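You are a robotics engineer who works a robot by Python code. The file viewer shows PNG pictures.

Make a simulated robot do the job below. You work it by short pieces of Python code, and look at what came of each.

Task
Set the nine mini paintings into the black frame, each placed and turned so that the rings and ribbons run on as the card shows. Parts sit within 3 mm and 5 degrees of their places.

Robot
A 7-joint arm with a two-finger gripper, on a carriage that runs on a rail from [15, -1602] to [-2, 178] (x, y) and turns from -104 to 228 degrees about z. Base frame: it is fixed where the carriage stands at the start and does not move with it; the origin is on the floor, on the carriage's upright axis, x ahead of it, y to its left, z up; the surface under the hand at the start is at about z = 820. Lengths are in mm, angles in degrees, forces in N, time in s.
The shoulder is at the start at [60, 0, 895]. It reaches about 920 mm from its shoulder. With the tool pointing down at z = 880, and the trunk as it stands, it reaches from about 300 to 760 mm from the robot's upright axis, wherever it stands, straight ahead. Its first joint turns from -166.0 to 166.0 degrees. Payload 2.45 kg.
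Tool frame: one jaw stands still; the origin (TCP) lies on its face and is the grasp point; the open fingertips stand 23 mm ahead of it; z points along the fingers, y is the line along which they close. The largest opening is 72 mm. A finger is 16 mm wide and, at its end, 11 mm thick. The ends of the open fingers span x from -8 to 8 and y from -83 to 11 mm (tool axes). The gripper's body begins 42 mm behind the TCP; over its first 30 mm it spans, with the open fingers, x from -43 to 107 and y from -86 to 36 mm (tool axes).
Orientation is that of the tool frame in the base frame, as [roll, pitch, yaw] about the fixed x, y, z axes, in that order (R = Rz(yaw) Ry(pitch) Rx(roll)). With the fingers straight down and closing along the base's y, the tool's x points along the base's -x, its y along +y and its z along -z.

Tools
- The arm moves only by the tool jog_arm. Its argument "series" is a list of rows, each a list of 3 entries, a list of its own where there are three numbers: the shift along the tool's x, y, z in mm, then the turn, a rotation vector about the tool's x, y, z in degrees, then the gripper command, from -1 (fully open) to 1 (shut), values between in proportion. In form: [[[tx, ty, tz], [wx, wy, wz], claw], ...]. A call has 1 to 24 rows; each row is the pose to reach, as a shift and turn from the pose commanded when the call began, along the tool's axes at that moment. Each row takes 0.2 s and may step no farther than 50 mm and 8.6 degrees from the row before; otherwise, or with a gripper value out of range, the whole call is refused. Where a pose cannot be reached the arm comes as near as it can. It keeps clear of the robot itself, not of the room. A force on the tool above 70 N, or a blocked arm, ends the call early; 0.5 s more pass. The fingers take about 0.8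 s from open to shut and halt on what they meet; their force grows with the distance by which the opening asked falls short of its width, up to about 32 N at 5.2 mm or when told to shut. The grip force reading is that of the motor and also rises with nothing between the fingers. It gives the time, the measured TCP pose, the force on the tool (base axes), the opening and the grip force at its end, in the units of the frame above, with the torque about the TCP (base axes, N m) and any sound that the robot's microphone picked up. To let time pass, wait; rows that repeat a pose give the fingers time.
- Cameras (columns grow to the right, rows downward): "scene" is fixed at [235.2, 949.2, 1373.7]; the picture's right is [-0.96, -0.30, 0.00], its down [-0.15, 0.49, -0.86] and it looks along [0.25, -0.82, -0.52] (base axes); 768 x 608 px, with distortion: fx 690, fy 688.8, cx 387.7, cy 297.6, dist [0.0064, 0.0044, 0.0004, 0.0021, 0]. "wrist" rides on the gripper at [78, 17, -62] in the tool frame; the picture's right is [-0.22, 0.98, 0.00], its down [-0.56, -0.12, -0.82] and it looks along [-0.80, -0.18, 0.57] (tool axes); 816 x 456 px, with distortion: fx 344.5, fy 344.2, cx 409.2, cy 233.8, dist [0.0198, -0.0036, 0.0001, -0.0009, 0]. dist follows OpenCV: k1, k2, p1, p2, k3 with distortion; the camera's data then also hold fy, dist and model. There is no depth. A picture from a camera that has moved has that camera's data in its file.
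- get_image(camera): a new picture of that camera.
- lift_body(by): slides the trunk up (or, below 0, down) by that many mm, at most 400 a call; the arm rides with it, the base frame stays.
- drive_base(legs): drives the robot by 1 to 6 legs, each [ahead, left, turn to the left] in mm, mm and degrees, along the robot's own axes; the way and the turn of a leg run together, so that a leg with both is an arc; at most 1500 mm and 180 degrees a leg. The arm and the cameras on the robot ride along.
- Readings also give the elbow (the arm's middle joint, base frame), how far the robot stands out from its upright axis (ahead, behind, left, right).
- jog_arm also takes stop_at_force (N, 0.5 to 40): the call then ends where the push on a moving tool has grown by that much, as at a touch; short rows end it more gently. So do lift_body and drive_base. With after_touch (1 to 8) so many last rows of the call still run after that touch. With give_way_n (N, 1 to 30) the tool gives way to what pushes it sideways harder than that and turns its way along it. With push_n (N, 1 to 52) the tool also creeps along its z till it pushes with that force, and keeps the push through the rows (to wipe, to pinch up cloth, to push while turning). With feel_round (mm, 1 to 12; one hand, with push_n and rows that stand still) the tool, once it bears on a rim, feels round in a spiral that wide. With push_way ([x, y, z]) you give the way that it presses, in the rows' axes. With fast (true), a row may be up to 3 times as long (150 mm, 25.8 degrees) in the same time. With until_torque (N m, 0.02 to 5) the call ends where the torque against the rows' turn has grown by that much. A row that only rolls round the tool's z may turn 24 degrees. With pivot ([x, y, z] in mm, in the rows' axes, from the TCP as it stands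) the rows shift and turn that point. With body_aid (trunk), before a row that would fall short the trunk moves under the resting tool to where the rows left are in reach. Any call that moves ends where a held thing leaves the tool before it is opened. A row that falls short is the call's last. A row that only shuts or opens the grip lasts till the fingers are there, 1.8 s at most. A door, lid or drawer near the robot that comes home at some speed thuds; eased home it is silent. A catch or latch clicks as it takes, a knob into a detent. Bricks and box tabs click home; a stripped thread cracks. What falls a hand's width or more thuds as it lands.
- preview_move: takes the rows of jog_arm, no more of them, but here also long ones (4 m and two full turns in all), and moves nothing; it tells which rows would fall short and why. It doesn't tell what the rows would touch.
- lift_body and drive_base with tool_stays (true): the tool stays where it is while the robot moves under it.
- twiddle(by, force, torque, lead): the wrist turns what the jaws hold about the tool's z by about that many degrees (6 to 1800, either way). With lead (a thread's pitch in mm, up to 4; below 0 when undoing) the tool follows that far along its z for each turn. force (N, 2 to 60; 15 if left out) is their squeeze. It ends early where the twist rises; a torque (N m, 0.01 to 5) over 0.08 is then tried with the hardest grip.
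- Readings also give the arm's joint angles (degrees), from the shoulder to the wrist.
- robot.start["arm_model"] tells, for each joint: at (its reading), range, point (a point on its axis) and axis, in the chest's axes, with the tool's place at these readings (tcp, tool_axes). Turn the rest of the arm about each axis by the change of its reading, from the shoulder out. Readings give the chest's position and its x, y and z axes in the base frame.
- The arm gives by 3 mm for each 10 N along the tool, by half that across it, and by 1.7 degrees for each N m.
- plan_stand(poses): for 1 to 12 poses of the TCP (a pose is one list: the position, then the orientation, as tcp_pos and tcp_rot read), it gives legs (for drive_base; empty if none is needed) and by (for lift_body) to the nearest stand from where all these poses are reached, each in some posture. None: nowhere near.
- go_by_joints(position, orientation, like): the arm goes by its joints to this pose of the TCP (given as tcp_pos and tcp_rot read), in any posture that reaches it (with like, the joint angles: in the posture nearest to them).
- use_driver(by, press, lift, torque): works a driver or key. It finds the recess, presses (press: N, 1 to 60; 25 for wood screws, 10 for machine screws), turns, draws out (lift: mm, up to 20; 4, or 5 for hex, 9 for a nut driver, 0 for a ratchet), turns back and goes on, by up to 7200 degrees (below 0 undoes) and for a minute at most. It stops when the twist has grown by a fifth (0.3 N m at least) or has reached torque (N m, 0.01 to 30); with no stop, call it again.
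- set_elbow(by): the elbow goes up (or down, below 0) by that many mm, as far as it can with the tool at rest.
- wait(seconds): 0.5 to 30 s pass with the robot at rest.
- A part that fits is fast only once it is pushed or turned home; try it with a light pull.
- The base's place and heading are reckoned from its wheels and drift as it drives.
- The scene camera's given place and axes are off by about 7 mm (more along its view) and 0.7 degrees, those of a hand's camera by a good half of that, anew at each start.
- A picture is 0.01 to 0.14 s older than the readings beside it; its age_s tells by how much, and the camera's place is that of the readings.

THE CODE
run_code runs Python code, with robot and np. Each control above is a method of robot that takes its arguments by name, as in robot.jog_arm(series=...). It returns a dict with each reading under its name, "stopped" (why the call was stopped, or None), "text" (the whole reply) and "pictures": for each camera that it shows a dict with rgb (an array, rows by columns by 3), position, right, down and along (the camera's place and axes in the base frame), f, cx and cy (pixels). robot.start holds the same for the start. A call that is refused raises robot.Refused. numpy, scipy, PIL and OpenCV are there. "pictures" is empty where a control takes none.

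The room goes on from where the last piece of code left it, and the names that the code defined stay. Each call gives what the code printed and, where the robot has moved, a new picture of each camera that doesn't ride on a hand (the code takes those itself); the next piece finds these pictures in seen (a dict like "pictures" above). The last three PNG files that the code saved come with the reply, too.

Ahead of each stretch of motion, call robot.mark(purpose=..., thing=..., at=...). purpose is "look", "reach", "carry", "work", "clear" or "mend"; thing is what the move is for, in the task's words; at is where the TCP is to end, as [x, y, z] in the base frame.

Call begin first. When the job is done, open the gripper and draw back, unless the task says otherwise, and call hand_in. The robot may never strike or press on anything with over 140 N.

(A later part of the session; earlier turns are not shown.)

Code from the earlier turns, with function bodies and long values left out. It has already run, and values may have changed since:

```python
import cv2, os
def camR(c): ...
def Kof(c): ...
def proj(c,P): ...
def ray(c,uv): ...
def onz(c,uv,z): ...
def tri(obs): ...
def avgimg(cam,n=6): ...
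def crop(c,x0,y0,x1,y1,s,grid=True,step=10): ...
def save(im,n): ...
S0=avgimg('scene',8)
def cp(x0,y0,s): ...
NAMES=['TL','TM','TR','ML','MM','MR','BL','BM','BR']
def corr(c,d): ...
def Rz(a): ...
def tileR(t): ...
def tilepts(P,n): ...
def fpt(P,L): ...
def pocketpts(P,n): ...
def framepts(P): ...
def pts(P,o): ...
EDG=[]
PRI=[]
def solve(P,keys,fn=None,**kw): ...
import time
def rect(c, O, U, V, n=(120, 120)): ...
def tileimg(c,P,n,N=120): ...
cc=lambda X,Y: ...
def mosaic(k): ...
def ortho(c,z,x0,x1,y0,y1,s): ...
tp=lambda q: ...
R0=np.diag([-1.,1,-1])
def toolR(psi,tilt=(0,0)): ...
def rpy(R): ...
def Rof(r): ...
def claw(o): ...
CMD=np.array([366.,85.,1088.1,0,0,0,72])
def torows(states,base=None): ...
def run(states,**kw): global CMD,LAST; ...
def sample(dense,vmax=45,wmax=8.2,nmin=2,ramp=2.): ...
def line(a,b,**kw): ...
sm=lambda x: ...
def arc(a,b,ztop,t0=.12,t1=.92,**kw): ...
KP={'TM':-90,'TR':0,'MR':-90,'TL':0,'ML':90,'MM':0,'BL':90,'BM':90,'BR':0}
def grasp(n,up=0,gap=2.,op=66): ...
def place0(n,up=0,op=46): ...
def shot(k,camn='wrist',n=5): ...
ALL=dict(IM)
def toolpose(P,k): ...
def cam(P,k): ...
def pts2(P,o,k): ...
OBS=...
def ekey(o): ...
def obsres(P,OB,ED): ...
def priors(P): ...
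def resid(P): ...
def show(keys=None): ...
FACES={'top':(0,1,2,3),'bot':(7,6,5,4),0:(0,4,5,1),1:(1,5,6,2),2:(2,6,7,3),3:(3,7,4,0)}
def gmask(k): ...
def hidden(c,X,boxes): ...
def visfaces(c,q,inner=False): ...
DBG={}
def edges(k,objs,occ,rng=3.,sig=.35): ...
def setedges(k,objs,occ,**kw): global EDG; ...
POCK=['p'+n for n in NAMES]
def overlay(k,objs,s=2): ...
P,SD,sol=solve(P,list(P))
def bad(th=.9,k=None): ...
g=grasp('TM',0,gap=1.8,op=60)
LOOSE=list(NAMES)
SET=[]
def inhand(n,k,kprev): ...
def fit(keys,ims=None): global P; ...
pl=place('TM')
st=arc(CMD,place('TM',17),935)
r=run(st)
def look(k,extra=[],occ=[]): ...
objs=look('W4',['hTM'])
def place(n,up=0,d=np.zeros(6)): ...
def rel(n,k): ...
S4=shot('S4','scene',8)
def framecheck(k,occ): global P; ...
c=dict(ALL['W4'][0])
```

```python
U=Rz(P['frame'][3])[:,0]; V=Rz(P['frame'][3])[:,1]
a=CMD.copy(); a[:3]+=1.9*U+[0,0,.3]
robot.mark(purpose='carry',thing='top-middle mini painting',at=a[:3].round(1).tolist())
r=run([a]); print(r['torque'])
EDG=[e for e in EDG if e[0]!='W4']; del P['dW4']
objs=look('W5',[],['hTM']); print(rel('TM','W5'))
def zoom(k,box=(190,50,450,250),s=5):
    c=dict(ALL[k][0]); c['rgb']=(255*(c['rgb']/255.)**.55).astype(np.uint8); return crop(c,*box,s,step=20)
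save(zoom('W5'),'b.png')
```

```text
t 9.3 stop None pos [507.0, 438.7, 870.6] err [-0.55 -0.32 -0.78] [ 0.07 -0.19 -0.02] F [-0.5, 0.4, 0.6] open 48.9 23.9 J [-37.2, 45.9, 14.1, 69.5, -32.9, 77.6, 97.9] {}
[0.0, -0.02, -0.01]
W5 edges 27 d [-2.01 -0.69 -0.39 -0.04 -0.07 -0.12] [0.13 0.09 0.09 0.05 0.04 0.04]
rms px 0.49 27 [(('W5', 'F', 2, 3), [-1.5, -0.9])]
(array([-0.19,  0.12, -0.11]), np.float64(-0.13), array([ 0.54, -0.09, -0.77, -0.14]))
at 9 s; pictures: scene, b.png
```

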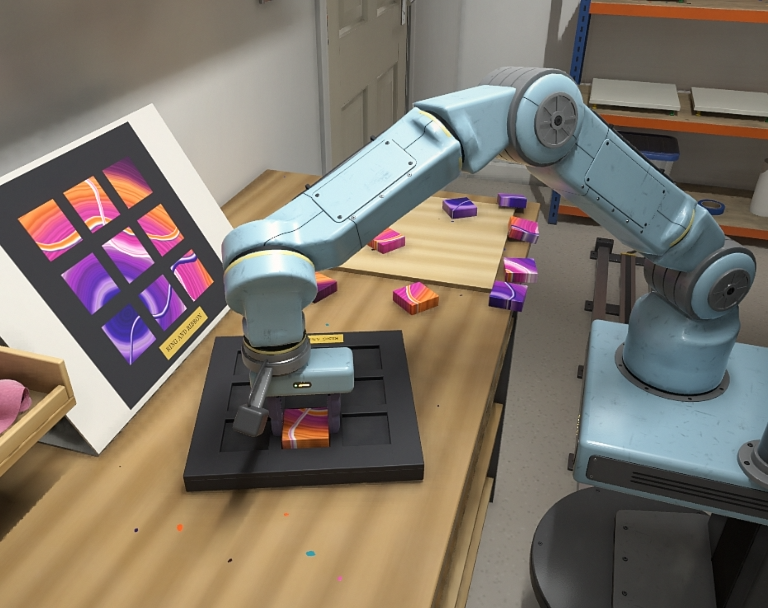

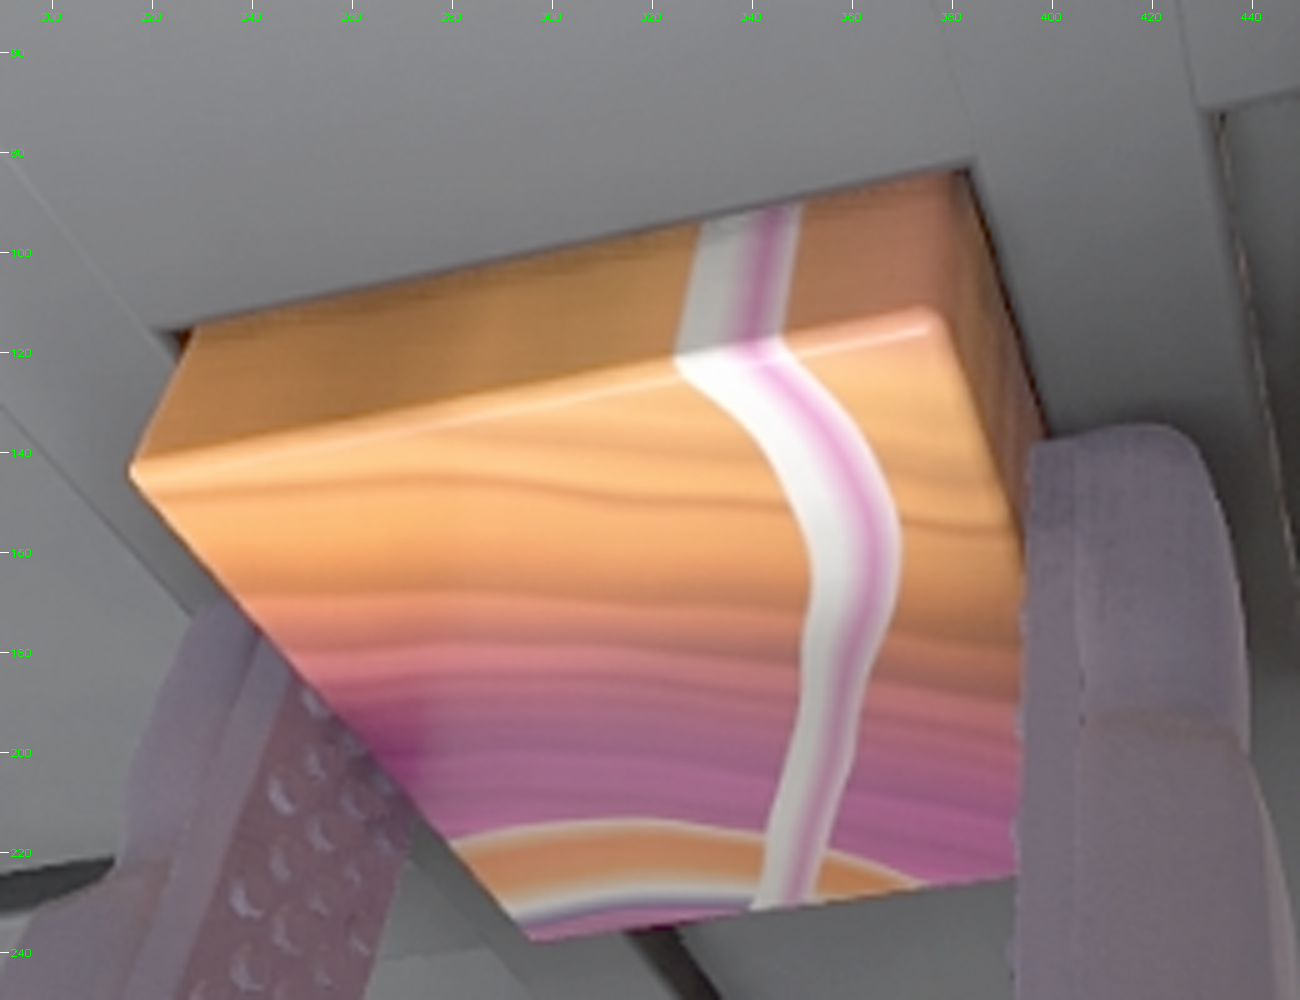

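```python
s=fit(list(P)); show(['wrist','frame','fd','td','zs','dW5','hTM'])
a=CMD.copy(); a[2]-=1.2
r=run([a]); print(r['torque'])
def release(n,op=56,side=1.2):
    R=toolR(CMD[3]); a=CMD.copy(); a[6]=op; b=a.copy(); b[:3]+=R[:,1]*side+[0,0,1]
    robot.mark(purpose='clear',thing=WORD[n],at=(b[:3]+[0,0,30]).round(1).tolist())
    run([a]); SET.append(n)
    c=pocketpts(P,n)[4:].mean(0); P['s'+n]=np.r_[c+[0,0,P['td'][1]],P['frame'][3],0,0]
    return b
WORD={n:{'T':'top','M':'middle','B':'bottom'}[n[0]]+'-'+{'L':'left','M':'middle','R':'right'}[n[1]]+' mini painting' for n in NAMES}; WORD['MM']='centre mini painting'
def runlong(st):
    if len(st)>24:
        h=len(st)//2; r=run(st[:h]); assert r['stopped'] is None; st=st[h:]
    return run(st)
def reach(n,b,up=30,ztop=925,op=62):
    g=grasp(n,up,gap=2,op=op); robot.mark(purpose='reach',thing=WORD[n],at=grasp(n)[:3].round(1).tolist())
    st=np.vstack([b,arc(b,g,ztop)]); pv=robot.preview_move(series=torows(st[-24:]))['text']; print(len(st),pv); assert 'every row' in pv
    return runlong(st)
if 1<r['force'][2]<8:
    b=release('TM'); r=reach('TL',b)
    objs=look('W6'); save(overlay('W6',objs),'a.png')
```

```text
wrist [ 3.58  2.96 -2.78  0.27  0.04  0.29] [0.28 0.4  0.6  0.06 0.08 0.07]
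frame [508.79 367.63 845.04  21.65] [0.46 0.47 0.59 0.08]
fd [248.26  51.82  65.87   5.41] [0.39 0.12 0.1  0.05]
td [49.31 17.11] [0.09 0.08]
zs [820.15 829.25] [0.57 0.58]
dW5 [-0.29 -0.11 -0.2  -0.01 -0.05 -0.08] [0.49 0.46 0.28 0.07 0.07 0.07]
hTM [  0.42 -24.88 -14.37  89.62  -0.77  -0.74] [0.35 0.29 0.61 0.27 0.44 0.3 ]
t 9.7 stop None pos [507.5, 438.7, 870.3] err [-0.05 -0.32  0.12] [ 0.07 -0.19 -0.02] F [0.6, 0.3, 2.7] open 48.9 23.9 J [-37.2, 46.0, 14.1, 69.4, -33.0, 77.7, 97.8] {}
[-0.04, 0.02, -0.01]
t 10.2 stop None pos [507.1, 439.7, 868.9] err [-0.45  0.68 -1.28] [ 0.07 -0.19 -0.02] F [0.0, -1.0, -0.6] open 56.1 0.0 J [-37.2, 46.1, 14.1, 69.5, -32.9, 77.5, 97.9] {}
16 every row is in reach
t 13.9 stop None pos [567.5, -70.0, 891.0] err [ 0.68 -0.17  0.63] [0.11 0.17 0.06] F [-0.7, 0.5, -0.3] open 61.9 0.0 J [6.2, 28.8, -2.4, 97.5, -15.5, 63.1, 96.5] {}
W6 edges 20 d [ 1.79 -0.23  0.32 -0.13  0.3   0.12] [0.12 0.09 0.2  0.06 0.06 0.03]
rms px 0.59 20 [(('W6', 'MM', 2, 6), [1.2, 1.2]), (('W6', 'BR', 5, 6), [0.5, 1.5])]
at 14 s; pictures: scene, a.png
```

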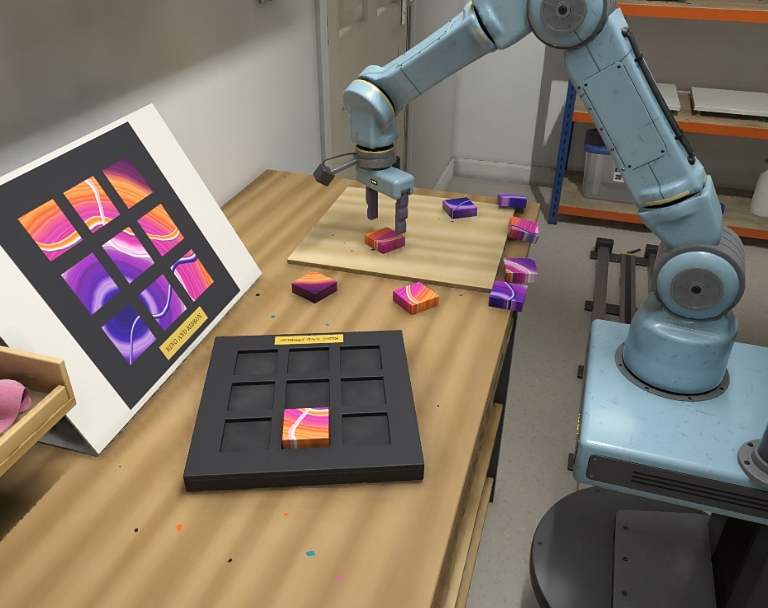

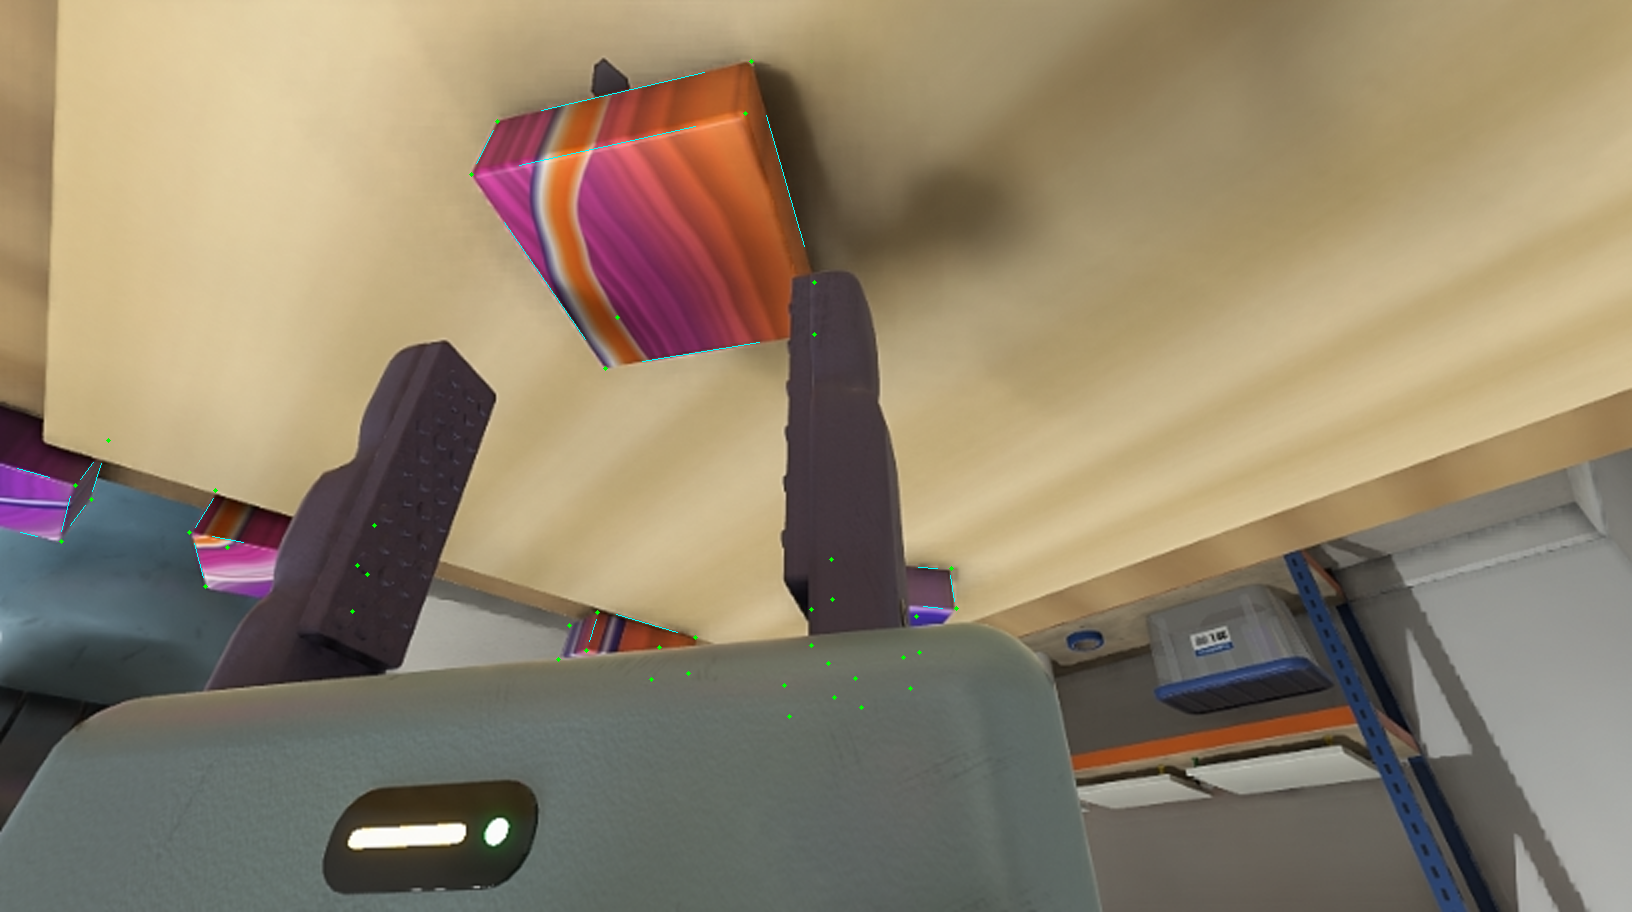

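```python
t0=time.time(); s=fit([k for k in P if k[0]!='s' or k=='scene']); print(time.time()-t0); show(['wrist','frame','fd','td','zs','fg','dW5','dW6','TL','MM','BM','BR'])
NI=[6]
def nk(): NI[0]+=1; return 'W%d'%NI[0]
def pick(n,k,gap=1.3,op=59):
    d=P['d'+k]; g=grasp(n,0,gap=gap,op=op); g[:3]-=d[:3]; g[3]-=d[5]
    print('shift',g-CMD)
    m=g.copy(); m[:3]-=toolR(g[3],g[4:6])[:,2]*16; m2=g.copy(); m2[:3]-=toolR(g[3],g[4:6])[:,2]*5
    r=run([m,m2,g]); assert r['stopped'] is None and np.linalg.norm(r['force'])<3
    g[6]=45; r=run([g]); assert 47.5<r['opening']<50.5
    k2=nk(); c=shot(k2); c['cmd'][6]=r['opening']; inhand(n,k2,k2); return k2
def carry(n,ztop=930,up=14):
    pl=place(n); robot.mark(purpose='carry',thing=WORD[n],at=pl[:3].round(1).tolist())
    st=arc(CMD,place(n,up),ztop); assert st[-1][2]>882
    pv=robot.preview_move(series=torows(st[-24:]))['text']; print(len(st),pv); assert 'every row' in pv
    r=runlong(st); k=nk(); objs=look(k,['h'+n]); fit(['d'+k,'h'+n],[k,'W%d'%(NI[0]-1)]); print(P['h'+n],'rel',rel(n,k))
    save(overlay(k,objs),'a.png'); return k
pick('TL','W6'); k=carry('TL')
```

```text
7.846514701843262
wrist [ 3.83  2.79 -3.16  0.22  0.01  0.29] [0.25 0.25 0.38 0.06 0.08 0.07]
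frame [508.73 367.86 845.    21.59] [0.47 0.47 0.13 0.08]
fd [248.37  51.84  65.9    5.42] [0.36 0.12 0.09 0.05]
td [49.3  17.16] [0.08 0.07]
zs [820.06 829.22] [0.21 0.25]
fg [  7.56  23.22 -30.73   0.57] [0.14 0.3  0.29 0.16]
dW5 [-0.41 -0.2  -0.35  0.03 -0.06 -0.12] [0.51 0.45 0.26 0.07 0.07 0.07]
dW6 [ 0.86 -0.35  0.34 -0.06  0.17  0.14] [0.48 0.33 0.27 0.08 0.08 0.07]
TL [ 543.89  -55.29  846.38 -123.04    0.     -0.  ] [0.34 0.28 0.22 0.13 0.02 0.02]
MM [311.83 -38.52 837.21  13.42  -0.     0.  ] [0.49 0.41 0.18 0.41 0.02 0.02]
BM [317.42  46.32 837.24 -90.71   0.    -0.  ] [0.38 0.39 0.18 0.15 0.02 0.02]
BR [ 323.72 -179.86  841.11   10.81   -0.22  -11.72] [0.51 0.64 0.41 0.6  0.62 0.64]
shift [ -2.03   0.75 -30.33  -0.21   0.    -0.    -3.  ]
t 14.9 stop None pos [563.8, -68.6, 860.2] err [-0.99  0.48  0.16] [ 0.02  0.22 -0.12] F [0.1, -0.1, 0.4] open 58.9 0.1 J [7.3, 30.6, -0.7, 100.4, -14.7, 57.4, 99.7] {}
t 15.6 stop None pos [563.9, -68.7, 860.1] err [-0.89  0.38  0.06] [ 0.02  0.22 -0.12] F [0.2, 0.1, 0.4] open 48.8 24.6 J [7.3, 30.6, -0.7, 100.4, -14.7, 57.4, 99.7] {}
in hand [ -0.45 -24.83 -13.95   0.34   1.16   0.38] [0.17 0.15 0.25 0.31 0.42 0.26]
21 every row is in reach
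t 20.3 stop None pos [414.6, 428.4, 882.9] err [-0.25  0.49 -1.79] [0.32 0.02 0.15] F [0.7, 0.8, -1.1] open 48.8 25.2 J [-28.7, 38.6, 34.5, 88.0, -43.4, 71.4, 27.9] {}
W8 edges 29 d [ 0.69 -0.35 -0.88  0.15 -0.08  0.17] [0.22 0.17 0.18 0.05 0.05 0.07]
rms px 0.82 29 [(('W8', 'F', 0, 1), [-2.4, -2.0]), (('W8', 'hTL', 0, 1), [0.3, -2.2]), (('W8', 'hTL', 2, 3), [1.8, 2.3]), (('W8', 'hTL', 3, 7), [-2.3, -2.4])]
[ -0.69 -24.65 -13.84   1.13   1.39   0.47] rel (array([ 0.39, -0.26, 13.19]), np.float64(0.98), array([12.68, 12.41, 13.7 , 13.97]))
at 20 s; pictures: scene, a.png
```

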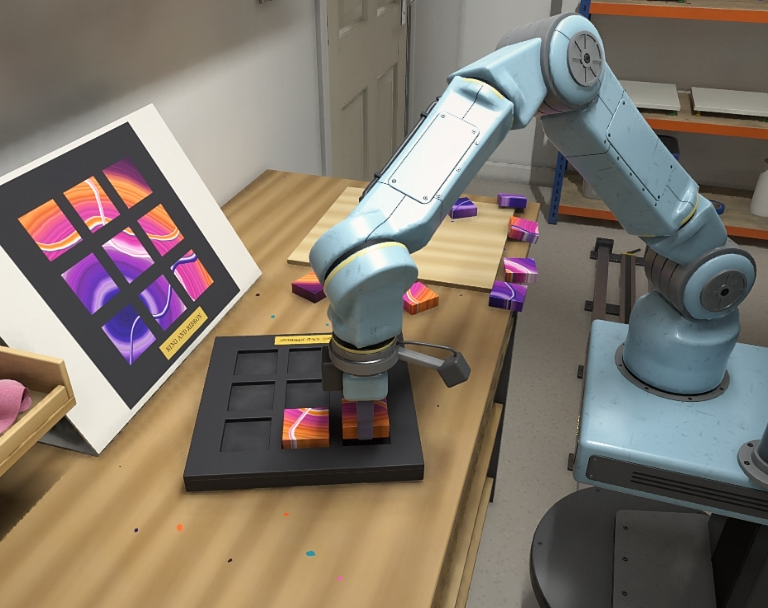

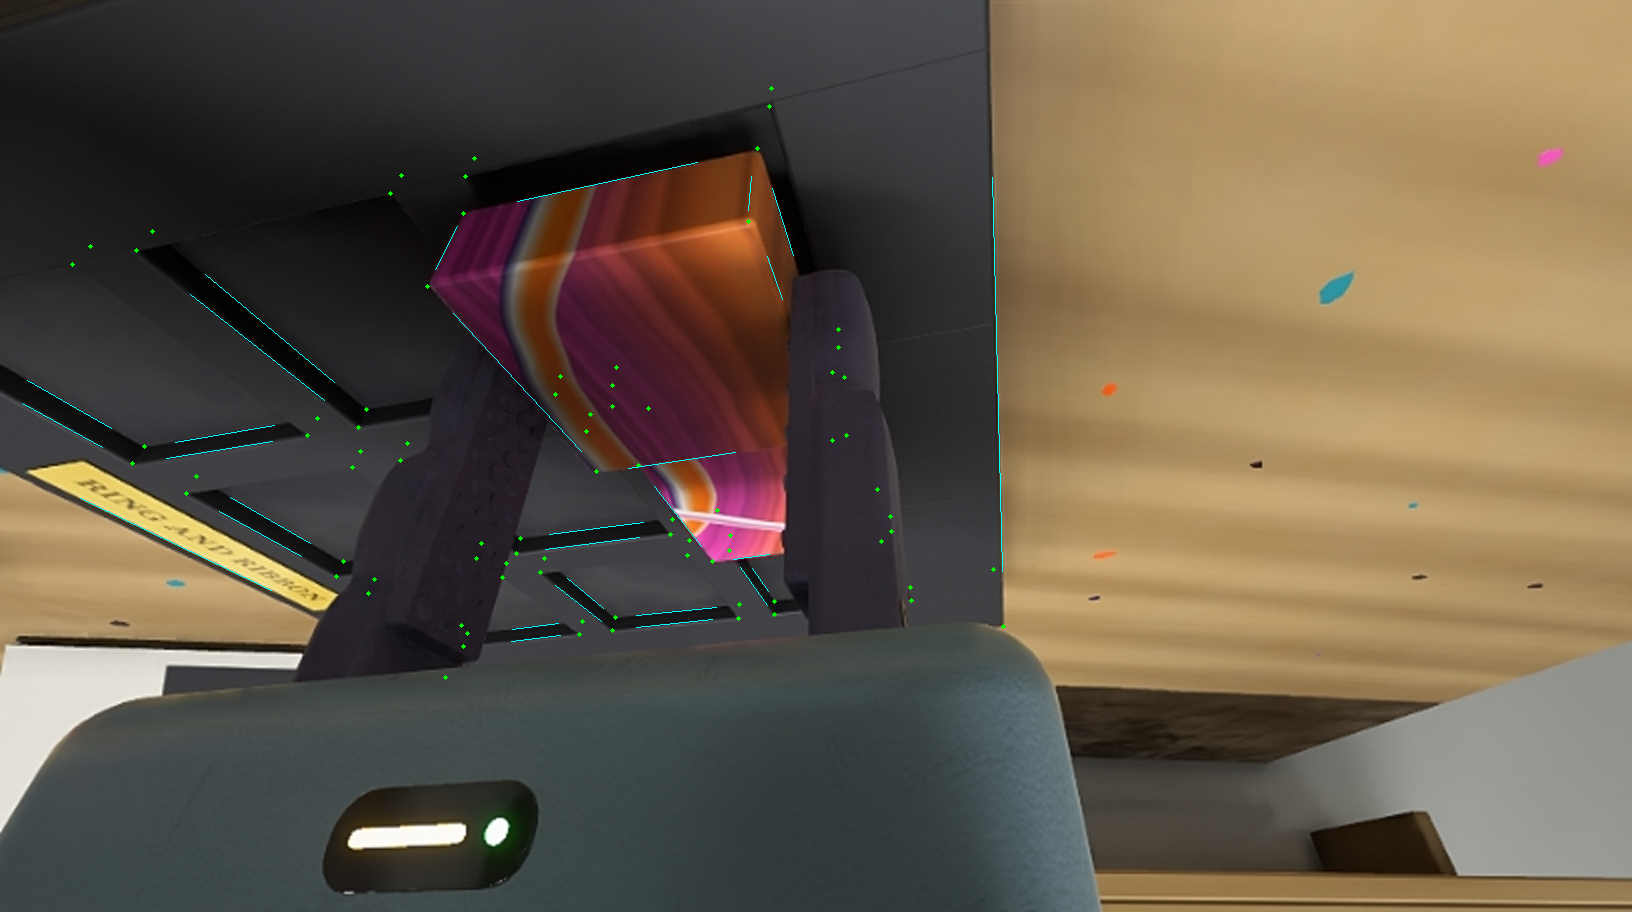

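```python
_edges=edges
def edges(k,objs,occ,**kw):
    out=_edges(k,objs,occ,**kw); c=cam(P,k); keep=[];dbg=[]
    for e,pp in zip(out,DBG[k]):
        o,i,j=e[1:4]
        if o[0]!='p' and ALL[k][1]=='wrist':
            q=pts2(P,o,k); v=visfaces(c,q); fs=[f for f,ix in FACES.items() if i in ix and j in ix]
            if min(v[f] for f in fs)>0 and np.linalg.norm(q.mean(0)-c['position'])<260: continue
            if o=='F' and (i,j)==(0,1): continue
        keep.append(e);dbg.append(pp)
    DBG[k]=dbg; return keep
TILT={'ML':2.,'BR':2.}
PRI.append(lambda P:np.concatenate([[(P[k][3]+KP[k[1:]])/.3,P[k][4]/.3,P[k][5]/TILT.get(k[1:],.4),(P[k][1]+24.6)/.3] for k in P if k[0]=='h']))
def relook(k,n,k2):
    objs=LOOSE+['s'+m for m in SET]+['p'+m for m in NAMES if m not in SET]+['F','h'+n]; oc=LOOSE+['s'+m for m in SET]+['h'+n]
    setedges(k2,['h'+n],[],rng=3,sig=.5); setedges(k,objs,oc,rng=2.5); fit(['d'+k,'h'+n]+['s'+m for m in SET],[k,k2]); bad(1,k); print(P['d'+k],P['h'+n],SD['h'+n],rel(n,k)); return objs
PRI.append(lambda P:np.concatenate([np.r_[(P['s'+n][:2]-pocketpts(P,n).mean(0)[:2])/1.,(P['s'+n][3]-P['frame'][3])/1.] for n in SET if 's'+n in P]))
objs=relook('W8','TL','W7')
def zo(k,objs,box=(190,30,450,250),s=5):
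    im=zoom(k,box,s); c=cam(P,k)
    for o in objs:
        for uv in proj(c,pts2(P,o,k)[:4 if o[0]=='p' else 8]):
            if abs(uv).max()<3000: cv2.circle(im,tuple(int(v) for v in np.round((uv-box[:2]+.5)*s-.5)),2,(0,255,0),-1)
    return im
save(zo('W8',['hTL','pTL','pML']),'a.png')
```

```text
rms px 0.41 26 [(('W8', 'F', 2, 3), [0.6, 1.0]), (('W8', 'hTL', 0, 1), [0.6, -2.4])]
[ 0.73 -0.35 -0.67  0.21 -0.03  0.18] [ -0.53 -24.6  -14.12   0.1    0.09   0.16] [0.09 0.09 0.15 0.18 0.24 0.23] (array([ 0.67, -0.58, 13.08]), np.float64(-0.06), array([12.98, 12.94, 13.17, 13.22]))
at 20 s; pictures: a.png
```

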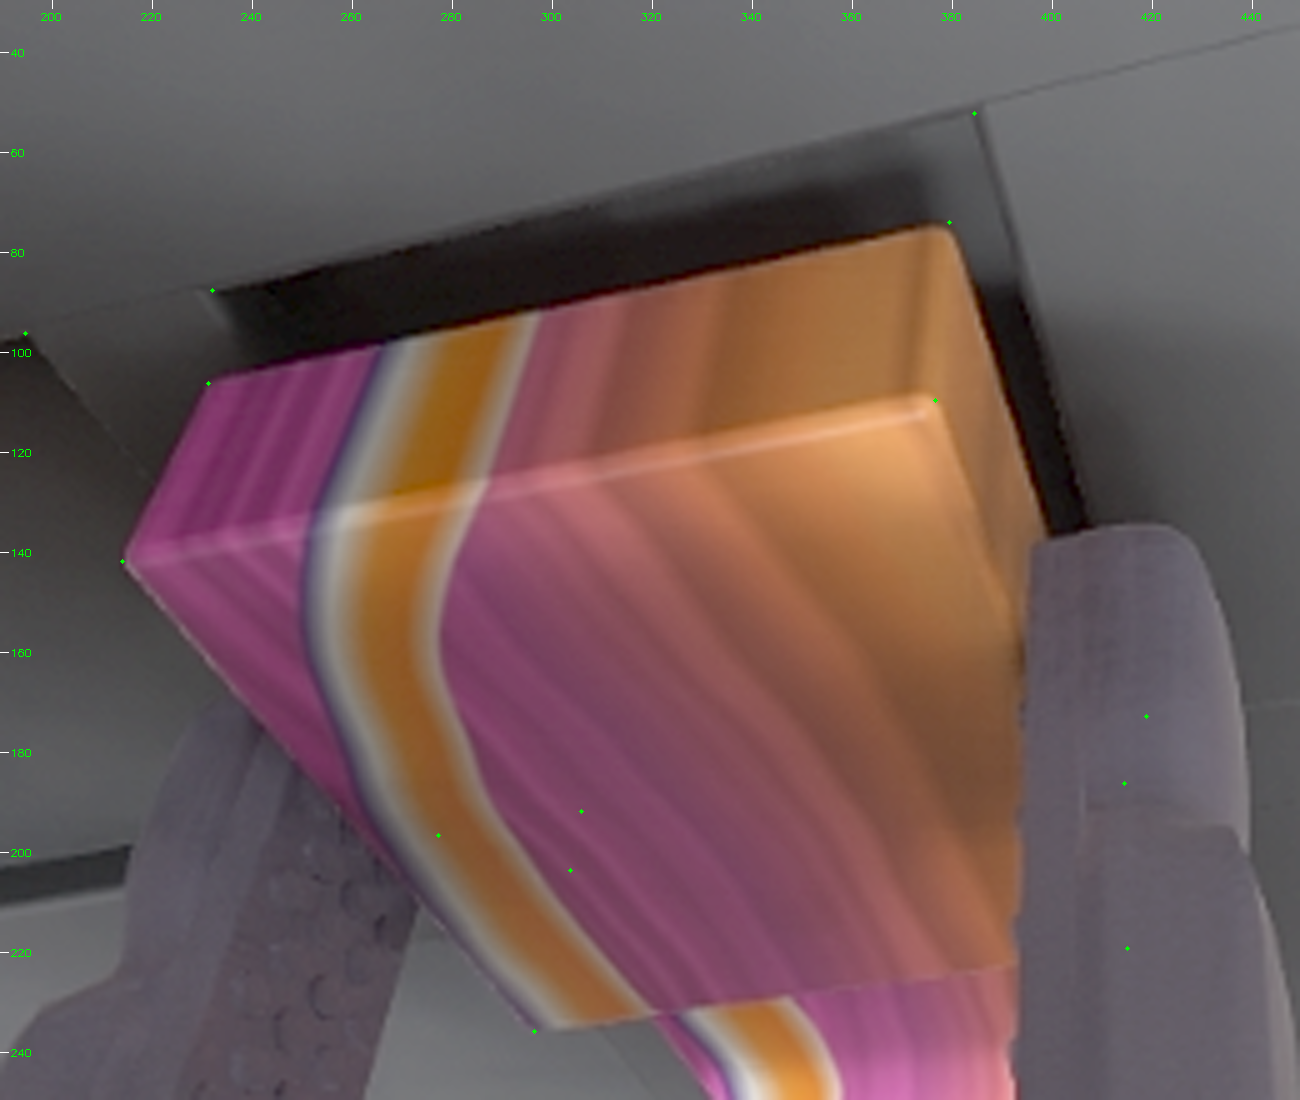

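```python
def insert(n,k):
    d=P['d'+k]; st=[place(n,u,d) for u in(8,3,-.9)]; print('shift',st[-1]-CMD)
    assert np.abs(st[-1]-CMD)[[0,1,3]].max()<3.5
    r=run(st,stop_at_force=7); print(r['torque'])
    k2=nk(); look(k2,[],['h'+n]); e=rel(n,k2); print('seated',e)
    global EDG
    save(zo(k2,['h'+n,'p'+n],s=3),'b.png')
    EDG=[x for x in EDG if x[0]!=k2]; del P['d'+k2]
    return r['stopped'] is None and abs(e[0][2])<1 and np.abs(e[0][:2]).max()<1.3 and np.hypot(*r['force'][:2])<3
ok=insert('TL','W8'); print(ok)
if ok:
    b=release('TL'); r=reach('TR',b); k=nk(); objs=look(k); save(overlay(k,objs),'a.png')
```

```text
shift [ -0.84   0.4  -14.06   0.06   0.     0.     0.  ]
t 21.4 stop None pos [413.8, 428.8, 872.1] err [-0.21  0.49  1.47] [ 0.04 -0.09 -0.02] F [1.2, -0.5, 2.5] open 48.8 23.9 J [-29.1, 39.4, 34.0, 88.9, -43.6, 69.7, 29.1] {}
[-0.16, 0.01, 0.02]
W9 edges 17 d [ 0.49 -0.64  0.38 -0.12 -0.08  0.1 ] [0.25 0.15 0.15 0.05 0.06 0.07]
rms px 0.17 17 []
seated (array([-0.34, -0.26,  0.21]), np.float64(-0.08), array([0.29, 0.18, 0.14, 0.25]))
True
t 21.9 stop None pos [413.3, 428.9, 868.3] err [-0.71  0.59 -2.33] [-0.19 -0.07  0.08] F [0.0, -0.1, -0.3] open 55.9 0.0 J [-29.3, 39.5, 33.8, 88.8, -43.7, 69.8, 29.2] {}
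12 every row is in reach
t 24.7 stop None pos [580.6, 121.5, 880.7] err [ 0.02 -0.63 -0.52] [ 0.3   0.2  -0.02] F [0.2, 0.7, -0.5] open 62.8 0.1 J [13.8, 38.2, 41.6, 93.0, -47.4, 70.2, -50.4] {}
W10 edges 39 d [ 0.58 -1.65  0.59  0.2   0.15 -0.13] [0.13 0.06 0.16 0.03 0.04 0.03]
rms px 0.29 39 []
at 25 s; pictures: scene, b.png, a.png
```

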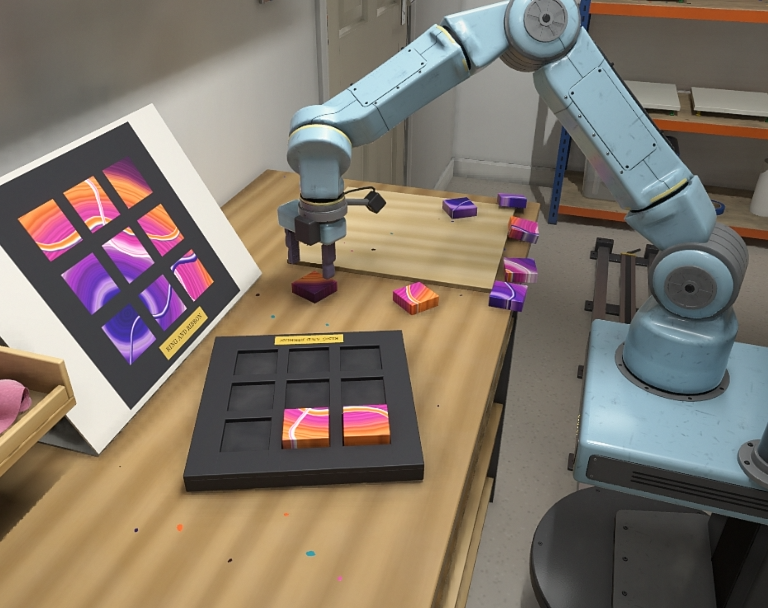

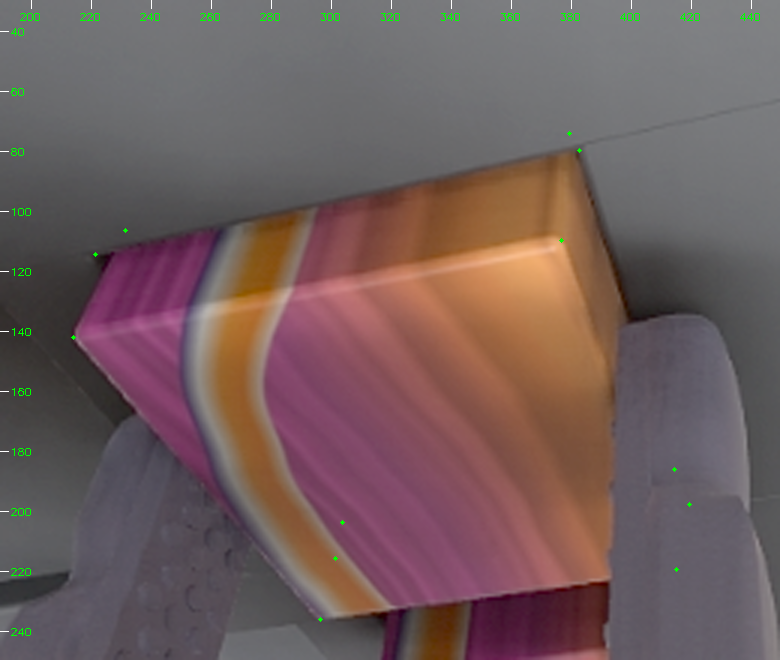

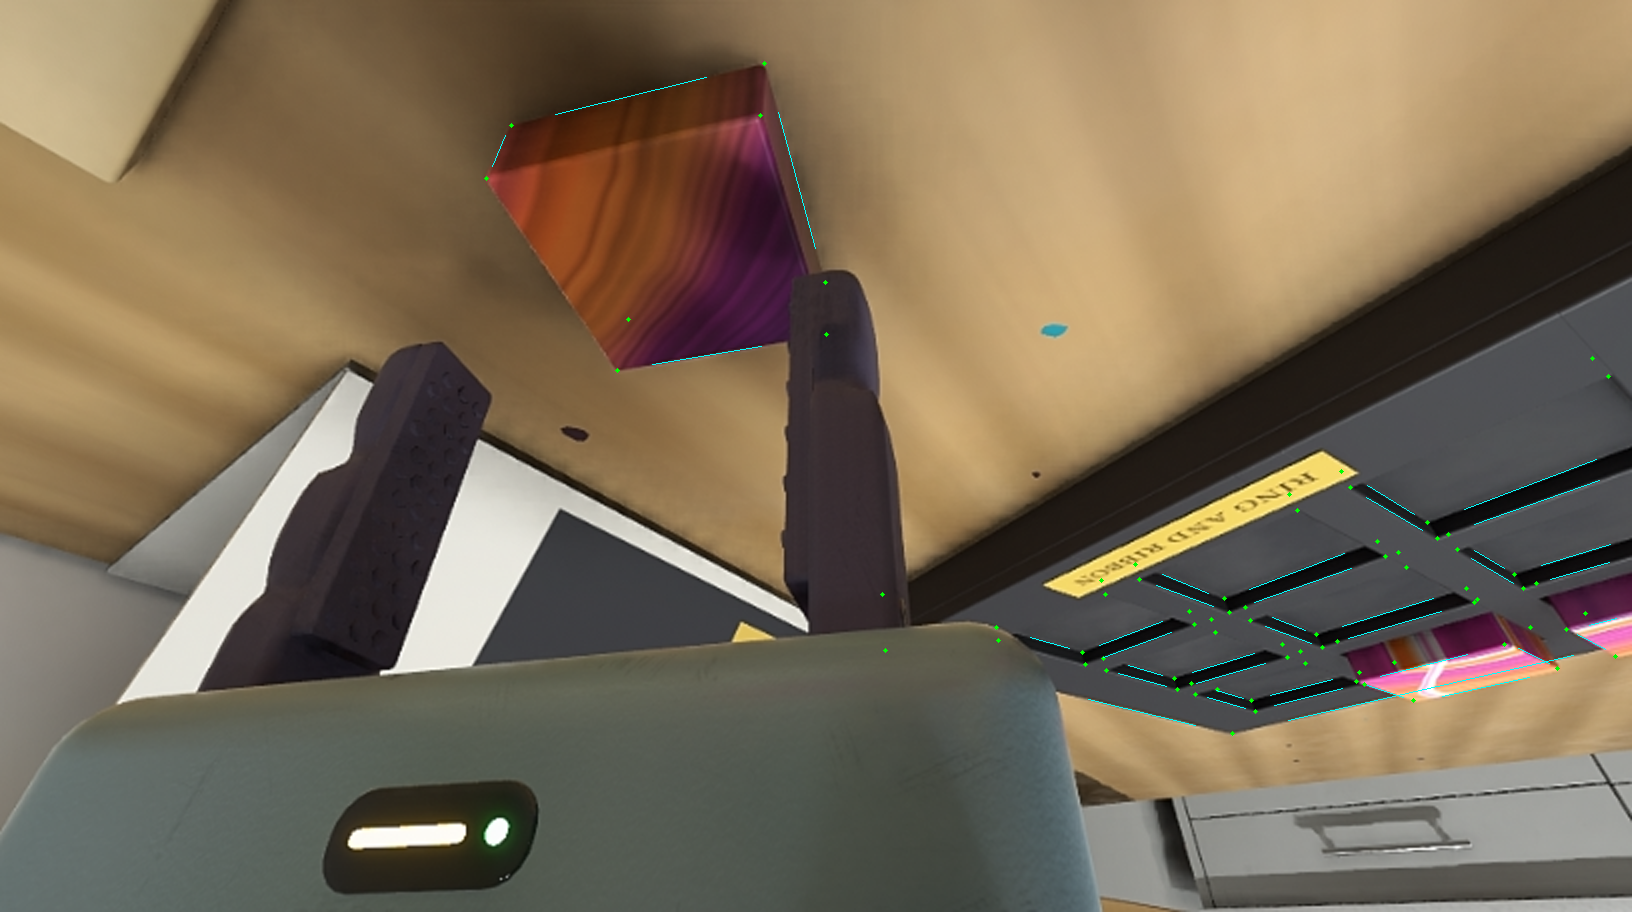

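```python
print('tray',tri([(cam(P,'S0'),np.array([63,360.])),(cam(P,'W1'),np.array([599,419.]))]))
def refit():
    t0=time.time(); fit([k for k in P if k[0] not in 'xb' and k not in('t1','t2')]); print('refit',round(time.time()-t0,1)); show(['wrist','frame','fd','td'])
refit(); show(['TR','d'+k])
pick('TR',k,gap=1.6); k=carry('TR',ztop=925); save(zo(k,['hTR','pTR'],s=4),'b.png')
```

```text
tray (array([691.77, 519.69, 938.37]), [array([11.5, 17.7]), array([-4.8, 12.4])])
refit 6.8
wrist [ 3.67  2.83 -3.22  0.21  0.07  0.32] [0.16 0.24 0.26 0.05 0.06 0.05]
frame [508.59 367.88 845.09  21.6 ] [0.2  0.18 0.23 0.05]
fd [248.64  51.85  65.91   5.39] [0.27 0.1  0.06 0.04]
td [49.3  17.23] [0.06 0.06]
TR [605.06 112.03 837.36  67.36   0.    -0.  ] [0.19 0.17 0.24 0.19 0.02 0.02]
dW10 [ 0.48 -1.45  0.56  0.17  0.1  -0.12] [0.25 0.23 0.23 0.06 0.06 0.06]
shift [ -0.24   1.46 -30.42   0.17   0.     0.    -3.  ]
t 25.6 stop None pos [580.8, 123.7, 849.4] err [ 0.45  0.11 -1.41] [-0.    0.    0.32] F [-0.3, -0.1, 0.6] open 58.7 0.0 J [12.7, 40.3, 40.2, 95.1, -48.2, 65.7, -47.4] {}
t 26.3 stop None pos [580.9, 123.6, 849.5] err [ 0.55  0.01 -1.31] [-0.    0.    0.32] F [-0.6, -1.2, 0.6] open 48.8 24.2 J [12.7, 40.3, 40.2, 95.1, -48.2, 65.7, -47.4] {}
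in hand [ -0.76 -24.62 -14.09  -0.05  -0.     0.16] [0.14 0.14 0.22 0.22 0.26 0.29]
12 every row is in reach
t 29.2 stop None pos [536.8, 475.5, 884.0] err [-0.47 -1.11 -1.02] [-0.13  0.06 -0.06] F [0.8, 0.0, -1.2] open 48.8 24.6 J [-34.5, 56.0, 28.0, 49.8, -51.7, 94.2, 6.1] {}
W12 edges 17 d [-0.04 -1.2  -1.01 -0.21 -0.07 -0.02] [0.1  0.11 0.18 0.08 0.07 0.04]
rms px 0.27 17 []
[ -0.81 -24.64 -14.03  -0.21  -0.06   0.04] rel (array([-0.5 , -1.24, 13.14]), np.float64(-0.18), array([13.28, 13.24, 13.  , 13.04]))
at 29 s; pictures: scene, a.png, b.png
```

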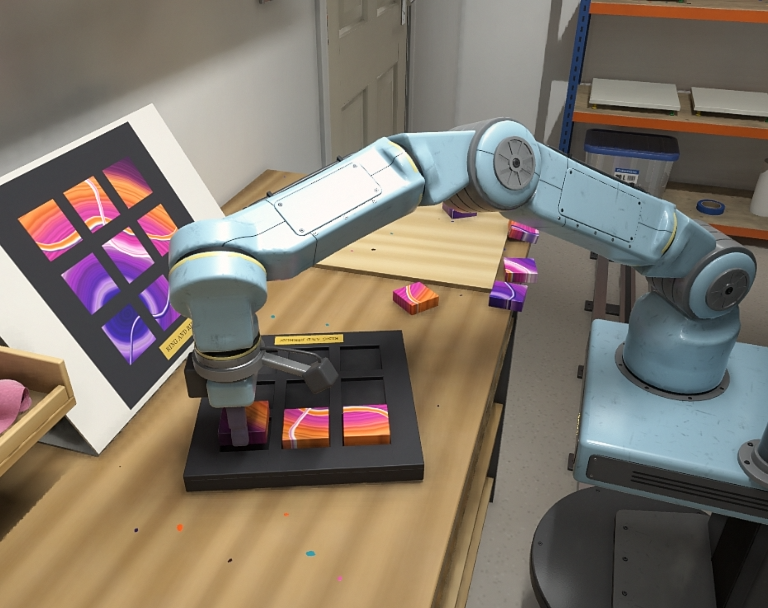

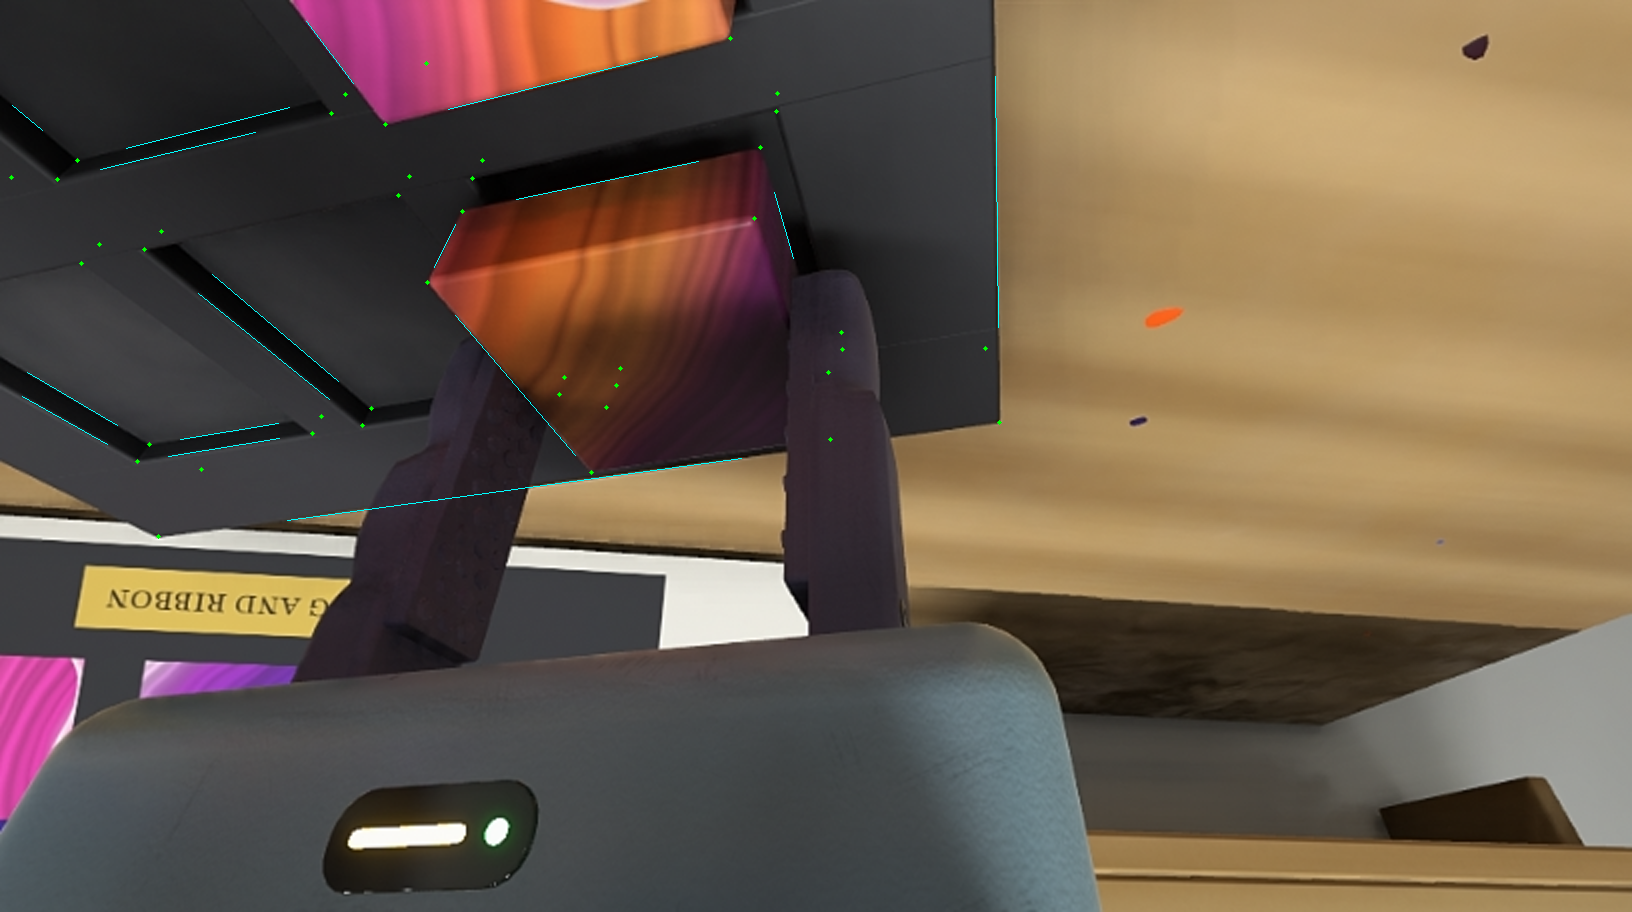

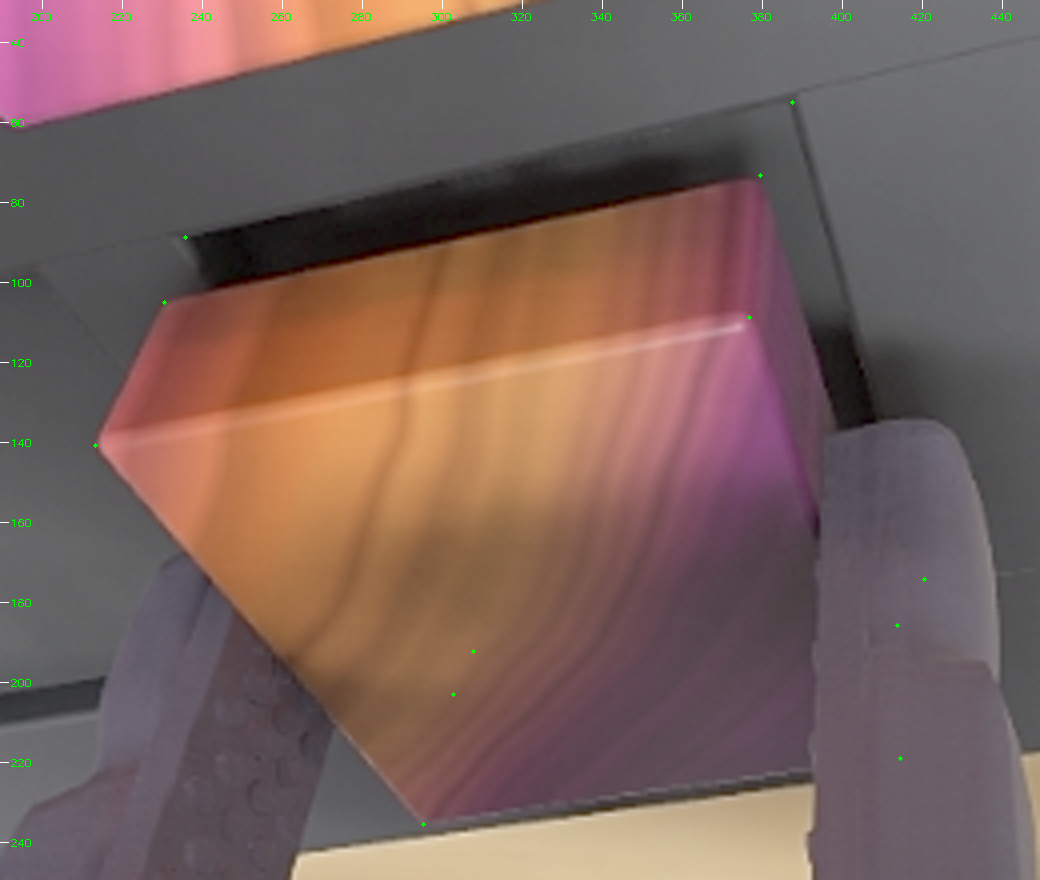

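```python
ok=insert('TR',k); print(ok)
if ok:
    b=release('TR'); r=reach('MR',b); k=nk(); objs=look(k); refit(); show(['MR','d'+k]); save(overlay(k,objs),'a.png')
```

```text
shift [ -0.02   1.2  -13.94   0.18   0.     0.     0.  ]
t 30.1 stop None pos [537.8, 478.2, 870.9] err [ 0.55  0.39 -0.17] [-0.09 -0.04 -0.24] F [0.4, 0.6, 0.2] open 48.8 24.7 J [-34.4, 56.7, 28.0, 50.7, -51.3, 92.1, 7.4] {}
[0.0, 0.02, -0.01]
W13 edges 12 d [ 0.41 -1.05  0.09 -0.21 -0.13 -0.2 ] [0.09 0.09 0.14 0.08 0.08 0.04]
rms px 0.3 12 []
seated (array([ 0.43, -0.16,  0.31]), np.float64(-0.18), array([0.44, 0.44, 0.18, 0.18]))
True
t 30.9 stop None pos [537.5, 478.0, 870.9] err [ 0.25  0.19 -0.17] [-0.09 -0.04  0.06] F [-0.1, -0.2, 0.9] open 55.8 0.1 J [-34.4, 56.6, 28.1, 50.8, -51.3, 92.1, 7.1] {}
13 every row is in reach
t 34.1 stop None pos [427.6, 111.7, 880.7] err [-0.17 -0.9  -0.63] [ 0.22 -0.04 -0.35] F [-0.4, 0.2, 0.0] open 62.0 0.1 J [18.9, 18.7, 43.0, 123.6, -31.6, 51.0, -28.5] {}
W14 edges 34 d [-0.47 -0.84 -0.05  0.11 -0.12 -0.3 ] [0.13 0.07 0.15 0.03 0.05 0.04]
rms px 0.29 34 []
refit 7.2
wrist [ 3.74  2.69 -3.3   0.18  0.04  0.32] [0.15 0.23 0.25 0.05 0.05 0.05]
frame [508.58 367.98 845.11  21.6 ] [0.18 0.17 0.23 0.04]
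fd [248.87  51.86  65.93   5.4 ] [0.25 0.1  0.06 0.03]
td [49.33 17.26] [0.05 0.06]
MR [448.56  96.01 837.36 141.25   0.    -0.  ] [0.15 0.16 0.24 0.12 0.02 0.02]
dW14 [-0.39 -0.71  0.    0.11 -0.09 -0.28] [0.21 0.19 0.21 0.06 0.07 0.06]
at 34 s; pictures: scene, b.png, a.png
```

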